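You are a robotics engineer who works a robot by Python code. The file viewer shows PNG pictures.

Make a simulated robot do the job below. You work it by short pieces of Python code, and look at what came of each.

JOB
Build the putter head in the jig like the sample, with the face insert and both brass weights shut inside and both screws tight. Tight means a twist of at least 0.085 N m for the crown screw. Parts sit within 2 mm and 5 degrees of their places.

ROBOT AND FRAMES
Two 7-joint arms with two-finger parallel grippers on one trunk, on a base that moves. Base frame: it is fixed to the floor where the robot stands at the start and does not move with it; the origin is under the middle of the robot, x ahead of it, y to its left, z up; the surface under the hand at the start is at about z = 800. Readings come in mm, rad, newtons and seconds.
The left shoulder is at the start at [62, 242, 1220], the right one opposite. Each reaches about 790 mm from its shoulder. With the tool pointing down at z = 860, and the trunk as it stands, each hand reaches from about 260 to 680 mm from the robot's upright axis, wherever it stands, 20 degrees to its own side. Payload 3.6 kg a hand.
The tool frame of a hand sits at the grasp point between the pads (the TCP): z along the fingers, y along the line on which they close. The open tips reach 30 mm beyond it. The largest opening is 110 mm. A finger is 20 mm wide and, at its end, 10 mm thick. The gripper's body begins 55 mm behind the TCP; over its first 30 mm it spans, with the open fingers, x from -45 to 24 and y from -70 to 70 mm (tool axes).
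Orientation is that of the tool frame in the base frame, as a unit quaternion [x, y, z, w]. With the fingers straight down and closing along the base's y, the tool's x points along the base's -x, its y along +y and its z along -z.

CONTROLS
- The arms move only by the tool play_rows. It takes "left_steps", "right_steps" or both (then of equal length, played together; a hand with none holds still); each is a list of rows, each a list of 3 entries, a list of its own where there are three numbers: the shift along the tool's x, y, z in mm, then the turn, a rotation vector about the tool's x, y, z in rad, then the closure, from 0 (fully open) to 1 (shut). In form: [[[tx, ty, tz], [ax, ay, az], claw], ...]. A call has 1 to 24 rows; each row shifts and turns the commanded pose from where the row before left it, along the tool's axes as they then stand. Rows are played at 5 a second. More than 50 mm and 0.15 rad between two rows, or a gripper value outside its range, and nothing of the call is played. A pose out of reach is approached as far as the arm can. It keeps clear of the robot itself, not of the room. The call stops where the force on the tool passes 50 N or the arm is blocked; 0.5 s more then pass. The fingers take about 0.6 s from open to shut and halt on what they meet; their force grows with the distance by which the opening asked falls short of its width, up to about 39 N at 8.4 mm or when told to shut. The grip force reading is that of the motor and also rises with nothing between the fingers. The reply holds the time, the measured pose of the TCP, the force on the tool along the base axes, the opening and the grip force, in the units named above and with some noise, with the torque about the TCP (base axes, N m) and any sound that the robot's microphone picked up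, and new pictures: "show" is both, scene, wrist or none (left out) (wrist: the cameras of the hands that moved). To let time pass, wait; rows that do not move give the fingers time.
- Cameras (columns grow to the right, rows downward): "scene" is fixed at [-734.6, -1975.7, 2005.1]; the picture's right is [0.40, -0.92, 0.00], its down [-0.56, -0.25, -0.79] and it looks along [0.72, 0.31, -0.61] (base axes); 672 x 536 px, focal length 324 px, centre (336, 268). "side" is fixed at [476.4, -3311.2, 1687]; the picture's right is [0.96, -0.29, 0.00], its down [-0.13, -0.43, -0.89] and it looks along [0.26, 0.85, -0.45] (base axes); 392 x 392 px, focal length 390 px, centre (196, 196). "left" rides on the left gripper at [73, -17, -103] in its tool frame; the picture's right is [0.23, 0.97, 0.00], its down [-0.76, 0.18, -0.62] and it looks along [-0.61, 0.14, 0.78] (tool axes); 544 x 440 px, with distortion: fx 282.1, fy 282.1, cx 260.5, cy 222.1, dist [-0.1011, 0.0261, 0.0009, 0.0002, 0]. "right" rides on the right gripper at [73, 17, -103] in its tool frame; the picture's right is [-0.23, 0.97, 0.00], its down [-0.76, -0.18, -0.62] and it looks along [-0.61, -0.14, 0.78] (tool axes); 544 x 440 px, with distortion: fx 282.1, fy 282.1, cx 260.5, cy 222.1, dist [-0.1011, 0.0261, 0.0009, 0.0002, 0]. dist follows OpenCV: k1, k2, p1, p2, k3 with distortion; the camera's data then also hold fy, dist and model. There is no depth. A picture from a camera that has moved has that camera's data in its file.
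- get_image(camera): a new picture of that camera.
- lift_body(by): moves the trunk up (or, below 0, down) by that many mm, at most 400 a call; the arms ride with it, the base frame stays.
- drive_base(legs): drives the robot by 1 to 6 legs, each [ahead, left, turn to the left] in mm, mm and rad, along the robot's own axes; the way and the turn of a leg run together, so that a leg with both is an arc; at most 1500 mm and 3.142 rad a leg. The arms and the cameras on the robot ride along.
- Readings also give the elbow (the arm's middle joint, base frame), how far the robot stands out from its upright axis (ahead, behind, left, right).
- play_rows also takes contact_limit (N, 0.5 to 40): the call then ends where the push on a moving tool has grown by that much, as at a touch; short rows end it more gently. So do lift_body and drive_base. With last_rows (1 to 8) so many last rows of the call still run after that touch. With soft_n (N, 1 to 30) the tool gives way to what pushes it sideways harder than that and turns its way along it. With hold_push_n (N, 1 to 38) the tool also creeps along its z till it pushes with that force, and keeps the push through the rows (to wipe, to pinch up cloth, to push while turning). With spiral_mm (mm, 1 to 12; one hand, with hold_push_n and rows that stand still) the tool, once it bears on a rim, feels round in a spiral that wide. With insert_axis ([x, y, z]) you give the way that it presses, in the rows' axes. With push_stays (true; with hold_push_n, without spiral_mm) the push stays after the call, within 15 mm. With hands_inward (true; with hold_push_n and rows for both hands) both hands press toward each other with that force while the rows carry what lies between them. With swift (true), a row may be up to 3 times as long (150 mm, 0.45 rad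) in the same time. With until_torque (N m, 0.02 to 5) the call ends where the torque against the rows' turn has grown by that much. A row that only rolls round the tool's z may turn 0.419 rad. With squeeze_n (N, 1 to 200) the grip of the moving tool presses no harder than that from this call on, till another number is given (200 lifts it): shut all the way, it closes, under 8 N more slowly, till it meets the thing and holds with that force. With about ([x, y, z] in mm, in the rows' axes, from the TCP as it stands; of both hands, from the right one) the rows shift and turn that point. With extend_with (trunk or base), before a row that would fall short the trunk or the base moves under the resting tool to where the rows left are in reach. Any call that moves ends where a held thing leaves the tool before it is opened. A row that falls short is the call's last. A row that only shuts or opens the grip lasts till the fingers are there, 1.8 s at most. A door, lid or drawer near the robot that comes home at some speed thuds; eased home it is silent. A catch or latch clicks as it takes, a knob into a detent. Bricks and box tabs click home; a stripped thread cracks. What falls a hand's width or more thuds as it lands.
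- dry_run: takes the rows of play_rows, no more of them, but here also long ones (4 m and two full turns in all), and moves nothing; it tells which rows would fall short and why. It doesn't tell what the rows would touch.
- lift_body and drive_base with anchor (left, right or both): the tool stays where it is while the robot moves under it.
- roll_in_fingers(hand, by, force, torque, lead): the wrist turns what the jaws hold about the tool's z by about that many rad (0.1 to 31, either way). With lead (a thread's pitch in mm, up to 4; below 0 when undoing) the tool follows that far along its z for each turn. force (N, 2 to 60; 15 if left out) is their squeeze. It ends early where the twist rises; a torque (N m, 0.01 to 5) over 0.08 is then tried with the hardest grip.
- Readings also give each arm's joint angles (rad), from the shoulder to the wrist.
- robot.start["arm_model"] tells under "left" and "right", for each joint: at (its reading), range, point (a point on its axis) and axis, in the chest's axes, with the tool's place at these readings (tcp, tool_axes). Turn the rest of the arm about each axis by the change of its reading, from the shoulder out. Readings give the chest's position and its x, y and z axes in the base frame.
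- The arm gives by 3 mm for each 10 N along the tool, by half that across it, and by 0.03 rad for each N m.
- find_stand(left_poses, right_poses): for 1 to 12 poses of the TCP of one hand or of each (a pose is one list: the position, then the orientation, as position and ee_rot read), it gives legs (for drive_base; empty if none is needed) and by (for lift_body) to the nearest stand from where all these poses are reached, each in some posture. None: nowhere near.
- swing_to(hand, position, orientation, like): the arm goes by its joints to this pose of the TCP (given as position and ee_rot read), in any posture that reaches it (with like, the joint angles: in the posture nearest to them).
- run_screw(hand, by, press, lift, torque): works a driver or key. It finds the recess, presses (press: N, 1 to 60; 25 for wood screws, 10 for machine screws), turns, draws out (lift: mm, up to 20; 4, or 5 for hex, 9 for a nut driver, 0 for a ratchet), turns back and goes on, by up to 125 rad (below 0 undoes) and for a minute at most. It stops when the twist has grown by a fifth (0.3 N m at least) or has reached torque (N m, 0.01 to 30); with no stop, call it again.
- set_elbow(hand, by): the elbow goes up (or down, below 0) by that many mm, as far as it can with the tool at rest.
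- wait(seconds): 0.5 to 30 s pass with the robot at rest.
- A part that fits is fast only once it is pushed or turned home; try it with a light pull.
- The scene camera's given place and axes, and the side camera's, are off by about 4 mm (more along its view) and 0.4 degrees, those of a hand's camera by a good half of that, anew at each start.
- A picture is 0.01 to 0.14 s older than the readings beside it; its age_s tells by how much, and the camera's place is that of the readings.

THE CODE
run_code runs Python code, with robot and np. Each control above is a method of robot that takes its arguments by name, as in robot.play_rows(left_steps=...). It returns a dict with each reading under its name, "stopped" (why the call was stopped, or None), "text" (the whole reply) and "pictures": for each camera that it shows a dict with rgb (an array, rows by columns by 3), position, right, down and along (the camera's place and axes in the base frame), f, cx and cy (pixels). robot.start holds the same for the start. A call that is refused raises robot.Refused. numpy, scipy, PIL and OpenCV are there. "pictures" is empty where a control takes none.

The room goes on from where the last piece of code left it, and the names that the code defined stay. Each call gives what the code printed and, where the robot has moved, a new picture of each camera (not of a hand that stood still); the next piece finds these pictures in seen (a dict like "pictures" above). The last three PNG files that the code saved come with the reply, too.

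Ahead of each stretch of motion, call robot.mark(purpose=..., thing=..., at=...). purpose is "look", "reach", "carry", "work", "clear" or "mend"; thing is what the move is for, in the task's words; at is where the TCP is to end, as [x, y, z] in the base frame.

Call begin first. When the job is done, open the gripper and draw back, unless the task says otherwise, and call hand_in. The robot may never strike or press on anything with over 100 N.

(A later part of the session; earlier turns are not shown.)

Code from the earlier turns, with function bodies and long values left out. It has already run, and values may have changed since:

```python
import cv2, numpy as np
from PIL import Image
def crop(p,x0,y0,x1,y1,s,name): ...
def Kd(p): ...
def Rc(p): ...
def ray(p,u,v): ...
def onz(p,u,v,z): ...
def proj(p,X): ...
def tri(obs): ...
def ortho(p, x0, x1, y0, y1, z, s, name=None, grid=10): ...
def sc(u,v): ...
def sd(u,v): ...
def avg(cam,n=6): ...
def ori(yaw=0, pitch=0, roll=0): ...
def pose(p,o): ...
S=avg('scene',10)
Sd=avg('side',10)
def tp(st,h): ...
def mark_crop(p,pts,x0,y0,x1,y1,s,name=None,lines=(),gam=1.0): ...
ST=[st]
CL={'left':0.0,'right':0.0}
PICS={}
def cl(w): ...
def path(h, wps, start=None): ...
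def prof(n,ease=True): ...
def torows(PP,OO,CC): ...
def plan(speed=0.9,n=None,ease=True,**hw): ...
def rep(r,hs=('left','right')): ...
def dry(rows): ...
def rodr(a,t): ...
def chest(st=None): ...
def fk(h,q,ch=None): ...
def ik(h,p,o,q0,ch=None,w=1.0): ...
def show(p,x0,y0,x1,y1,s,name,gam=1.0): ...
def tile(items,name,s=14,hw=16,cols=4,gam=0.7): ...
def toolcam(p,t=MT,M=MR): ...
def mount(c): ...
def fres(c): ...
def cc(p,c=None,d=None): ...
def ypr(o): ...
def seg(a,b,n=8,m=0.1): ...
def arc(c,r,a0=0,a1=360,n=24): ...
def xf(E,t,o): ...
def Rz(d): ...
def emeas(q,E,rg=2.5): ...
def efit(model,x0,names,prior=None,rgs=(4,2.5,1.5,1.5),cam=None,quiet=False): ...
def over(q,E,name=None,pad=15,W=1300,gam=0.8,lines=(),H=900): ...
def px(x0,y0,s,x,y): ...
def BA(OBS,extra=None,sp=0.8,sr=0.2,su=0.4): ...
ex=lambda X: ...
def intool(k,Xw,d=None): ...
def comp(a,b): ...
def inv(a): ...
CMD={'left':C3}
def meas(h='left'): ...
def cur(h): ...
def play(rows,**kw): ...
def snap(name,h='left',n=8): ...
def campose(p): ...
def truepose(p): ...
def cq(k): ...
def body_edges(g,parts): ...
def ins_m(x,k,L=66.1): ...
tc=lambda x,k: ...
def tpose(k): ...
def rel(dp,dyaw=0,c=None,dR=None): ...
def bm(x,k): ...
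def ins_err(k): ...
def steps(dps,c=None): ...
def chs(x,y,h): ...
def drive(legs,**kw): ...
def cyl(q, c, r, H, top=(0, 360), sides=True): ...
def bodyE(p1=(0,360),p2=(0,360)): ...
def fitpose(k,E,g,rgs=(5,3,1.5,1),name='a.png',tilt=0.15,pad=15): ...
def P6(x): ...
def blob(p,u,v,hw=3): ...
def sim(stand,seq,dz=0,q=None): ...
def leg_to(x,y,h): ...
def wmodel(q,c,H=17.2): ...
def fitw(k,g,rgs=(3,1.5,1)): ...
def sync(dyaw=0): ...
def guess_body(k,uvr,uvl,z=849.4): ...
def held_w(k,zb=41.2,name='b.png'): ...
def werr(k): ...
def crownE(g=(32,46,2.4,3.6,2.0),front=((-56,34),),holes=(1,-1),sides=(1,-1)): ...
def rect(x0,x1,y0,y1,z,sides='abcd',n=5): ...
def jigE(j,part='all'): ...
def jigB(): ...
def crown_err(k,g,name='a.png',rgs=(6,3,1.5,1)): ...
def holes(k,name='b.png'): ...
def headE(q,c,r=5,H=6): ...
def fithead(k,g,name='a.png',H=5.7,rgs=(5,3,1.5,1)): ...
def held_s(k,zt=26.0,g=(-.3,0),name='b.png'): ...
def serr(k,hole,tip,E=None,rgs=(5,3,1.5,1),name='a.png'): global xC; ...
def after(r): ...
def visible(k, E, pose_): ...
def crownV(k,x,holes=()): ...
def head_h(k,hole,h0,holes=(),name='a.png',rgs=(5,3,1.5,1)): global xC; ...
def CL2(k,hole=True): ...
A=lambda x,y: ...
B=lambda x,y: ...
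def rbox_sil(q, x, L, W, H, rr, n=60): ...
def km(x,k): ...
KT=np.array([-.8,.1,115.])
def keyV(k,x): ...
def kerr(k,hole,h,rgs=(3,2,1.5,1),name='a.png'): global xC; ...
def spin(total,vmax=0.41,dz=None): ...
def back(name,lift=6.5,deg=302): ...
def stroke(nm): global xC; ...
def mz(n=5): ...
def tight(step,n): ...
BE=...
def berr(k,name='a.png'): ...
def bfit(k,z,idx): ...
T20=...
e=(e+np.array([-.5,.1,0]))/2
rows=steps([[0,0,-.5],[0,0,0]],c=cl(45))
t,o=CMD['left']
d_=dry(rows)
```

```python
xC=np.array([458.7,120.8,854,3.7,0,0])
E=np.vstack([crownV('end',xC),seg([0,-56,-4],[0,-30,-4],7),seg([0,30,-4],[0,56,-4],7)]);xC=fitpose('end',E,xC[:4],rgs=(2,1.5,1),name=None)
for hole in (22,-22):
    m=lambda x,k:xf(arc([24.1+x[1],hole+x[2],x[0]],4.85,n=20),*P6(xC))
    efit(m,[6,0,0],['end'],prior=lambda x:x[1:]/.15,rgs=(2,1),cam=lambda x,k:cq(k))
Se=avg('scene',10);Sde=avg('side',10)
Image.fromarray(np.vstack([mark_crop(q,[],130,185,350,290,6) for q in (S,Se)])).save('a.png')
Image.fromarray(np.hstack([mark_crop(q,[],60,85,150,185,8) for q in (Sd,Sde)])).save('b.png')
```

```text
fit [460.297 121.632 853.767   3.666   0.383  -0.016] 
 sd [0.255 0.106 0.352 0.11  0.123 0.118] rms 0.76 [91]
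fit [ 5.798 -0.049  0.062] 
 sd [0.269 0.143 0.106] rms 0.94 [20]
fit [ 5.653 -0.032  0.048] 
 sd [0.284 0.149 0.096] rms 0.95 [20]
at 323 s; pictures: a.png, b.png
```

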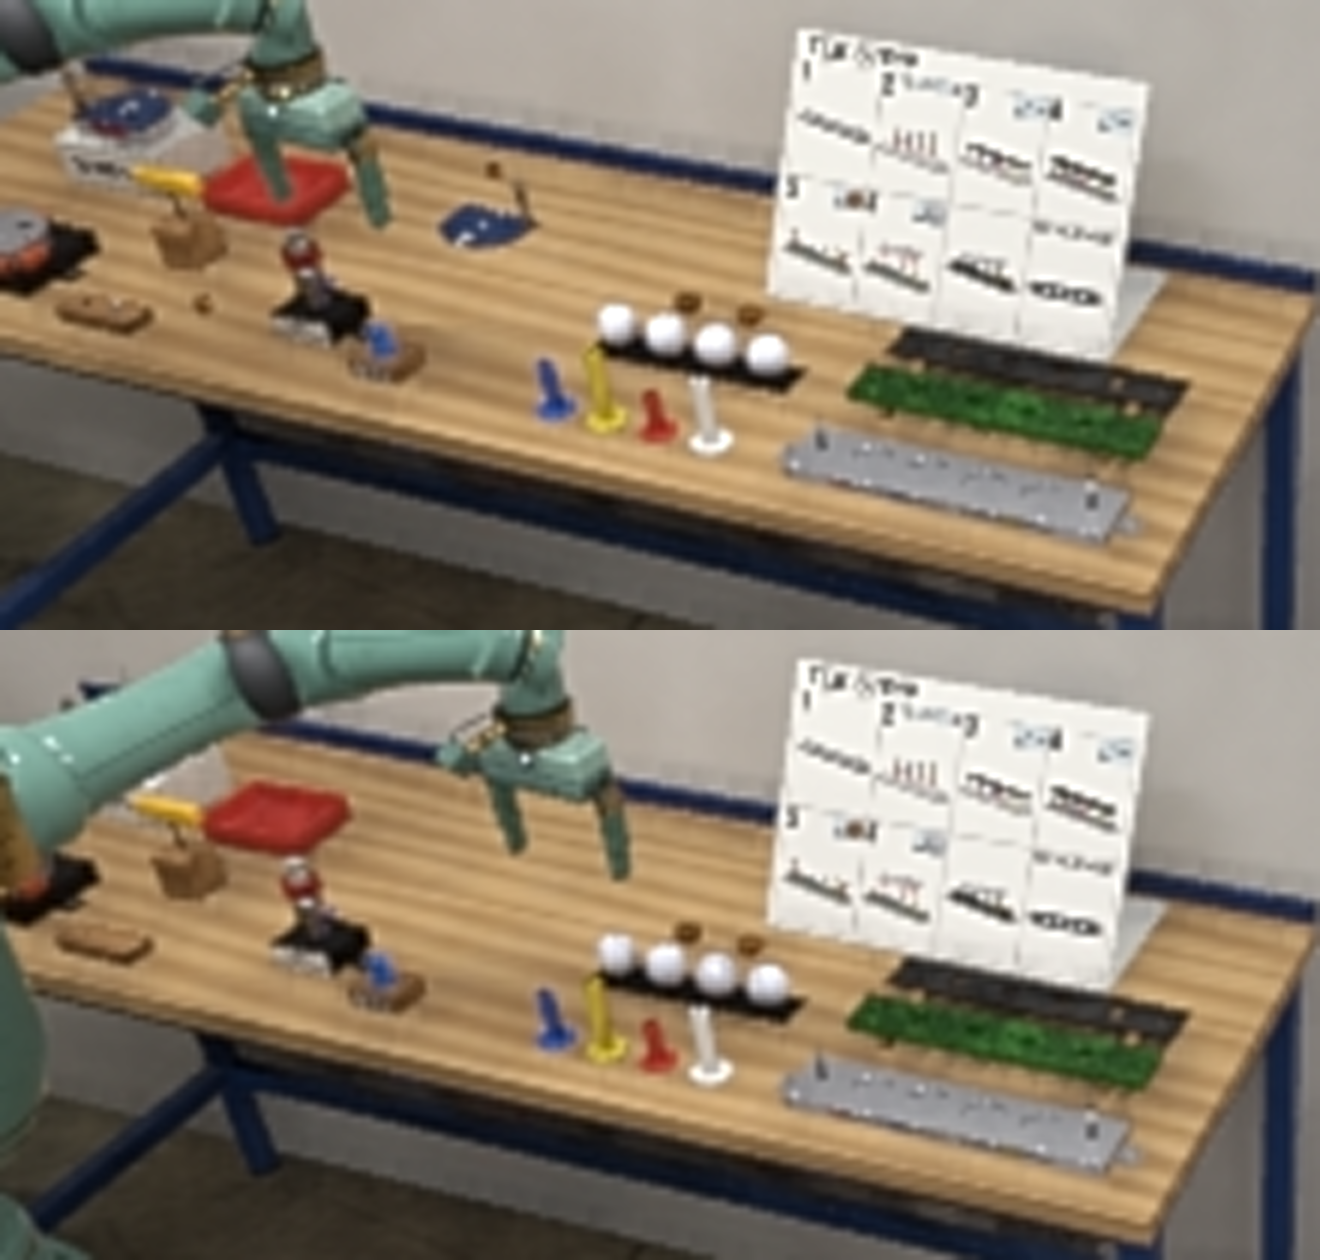

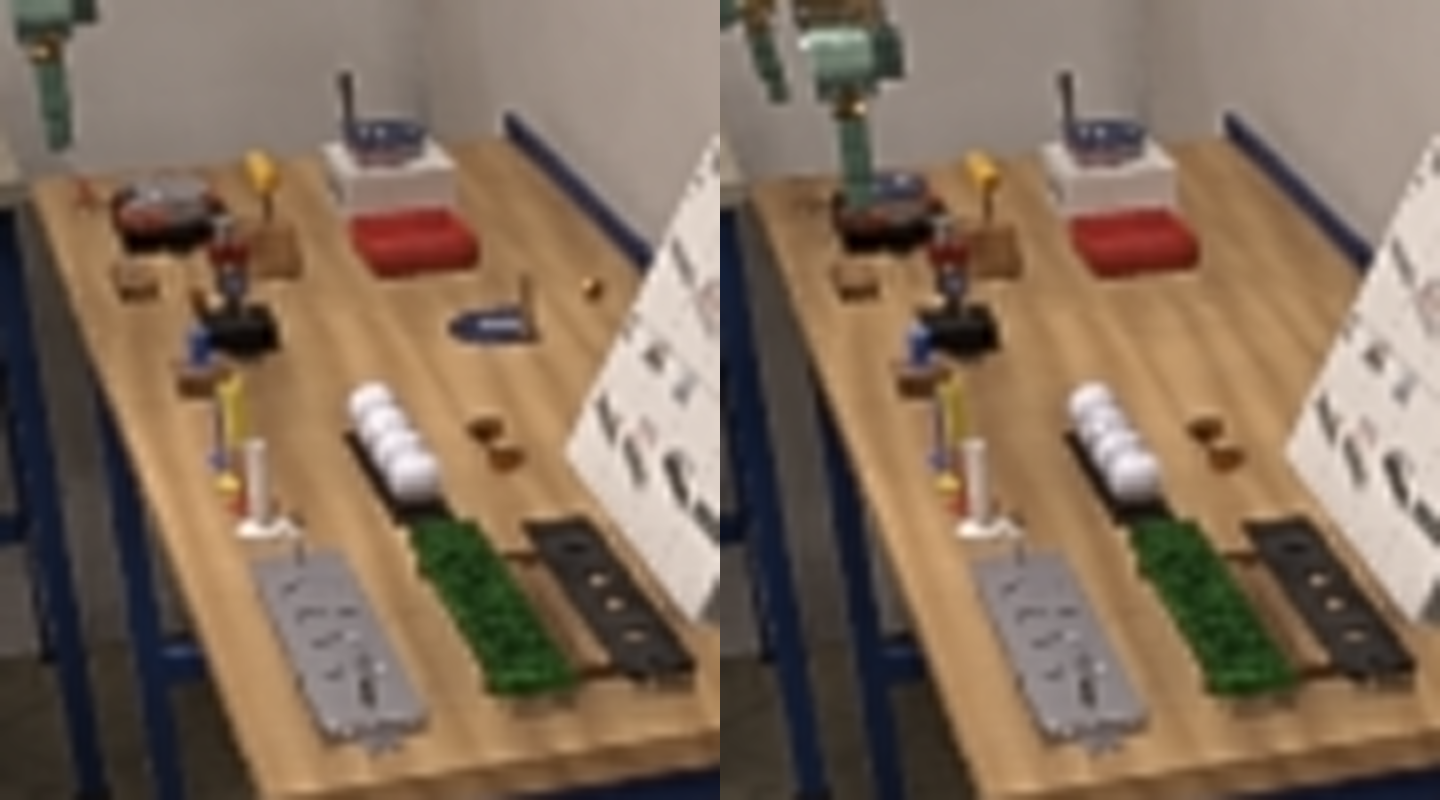

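Request:
hand_in()

```text
Handed in.
```

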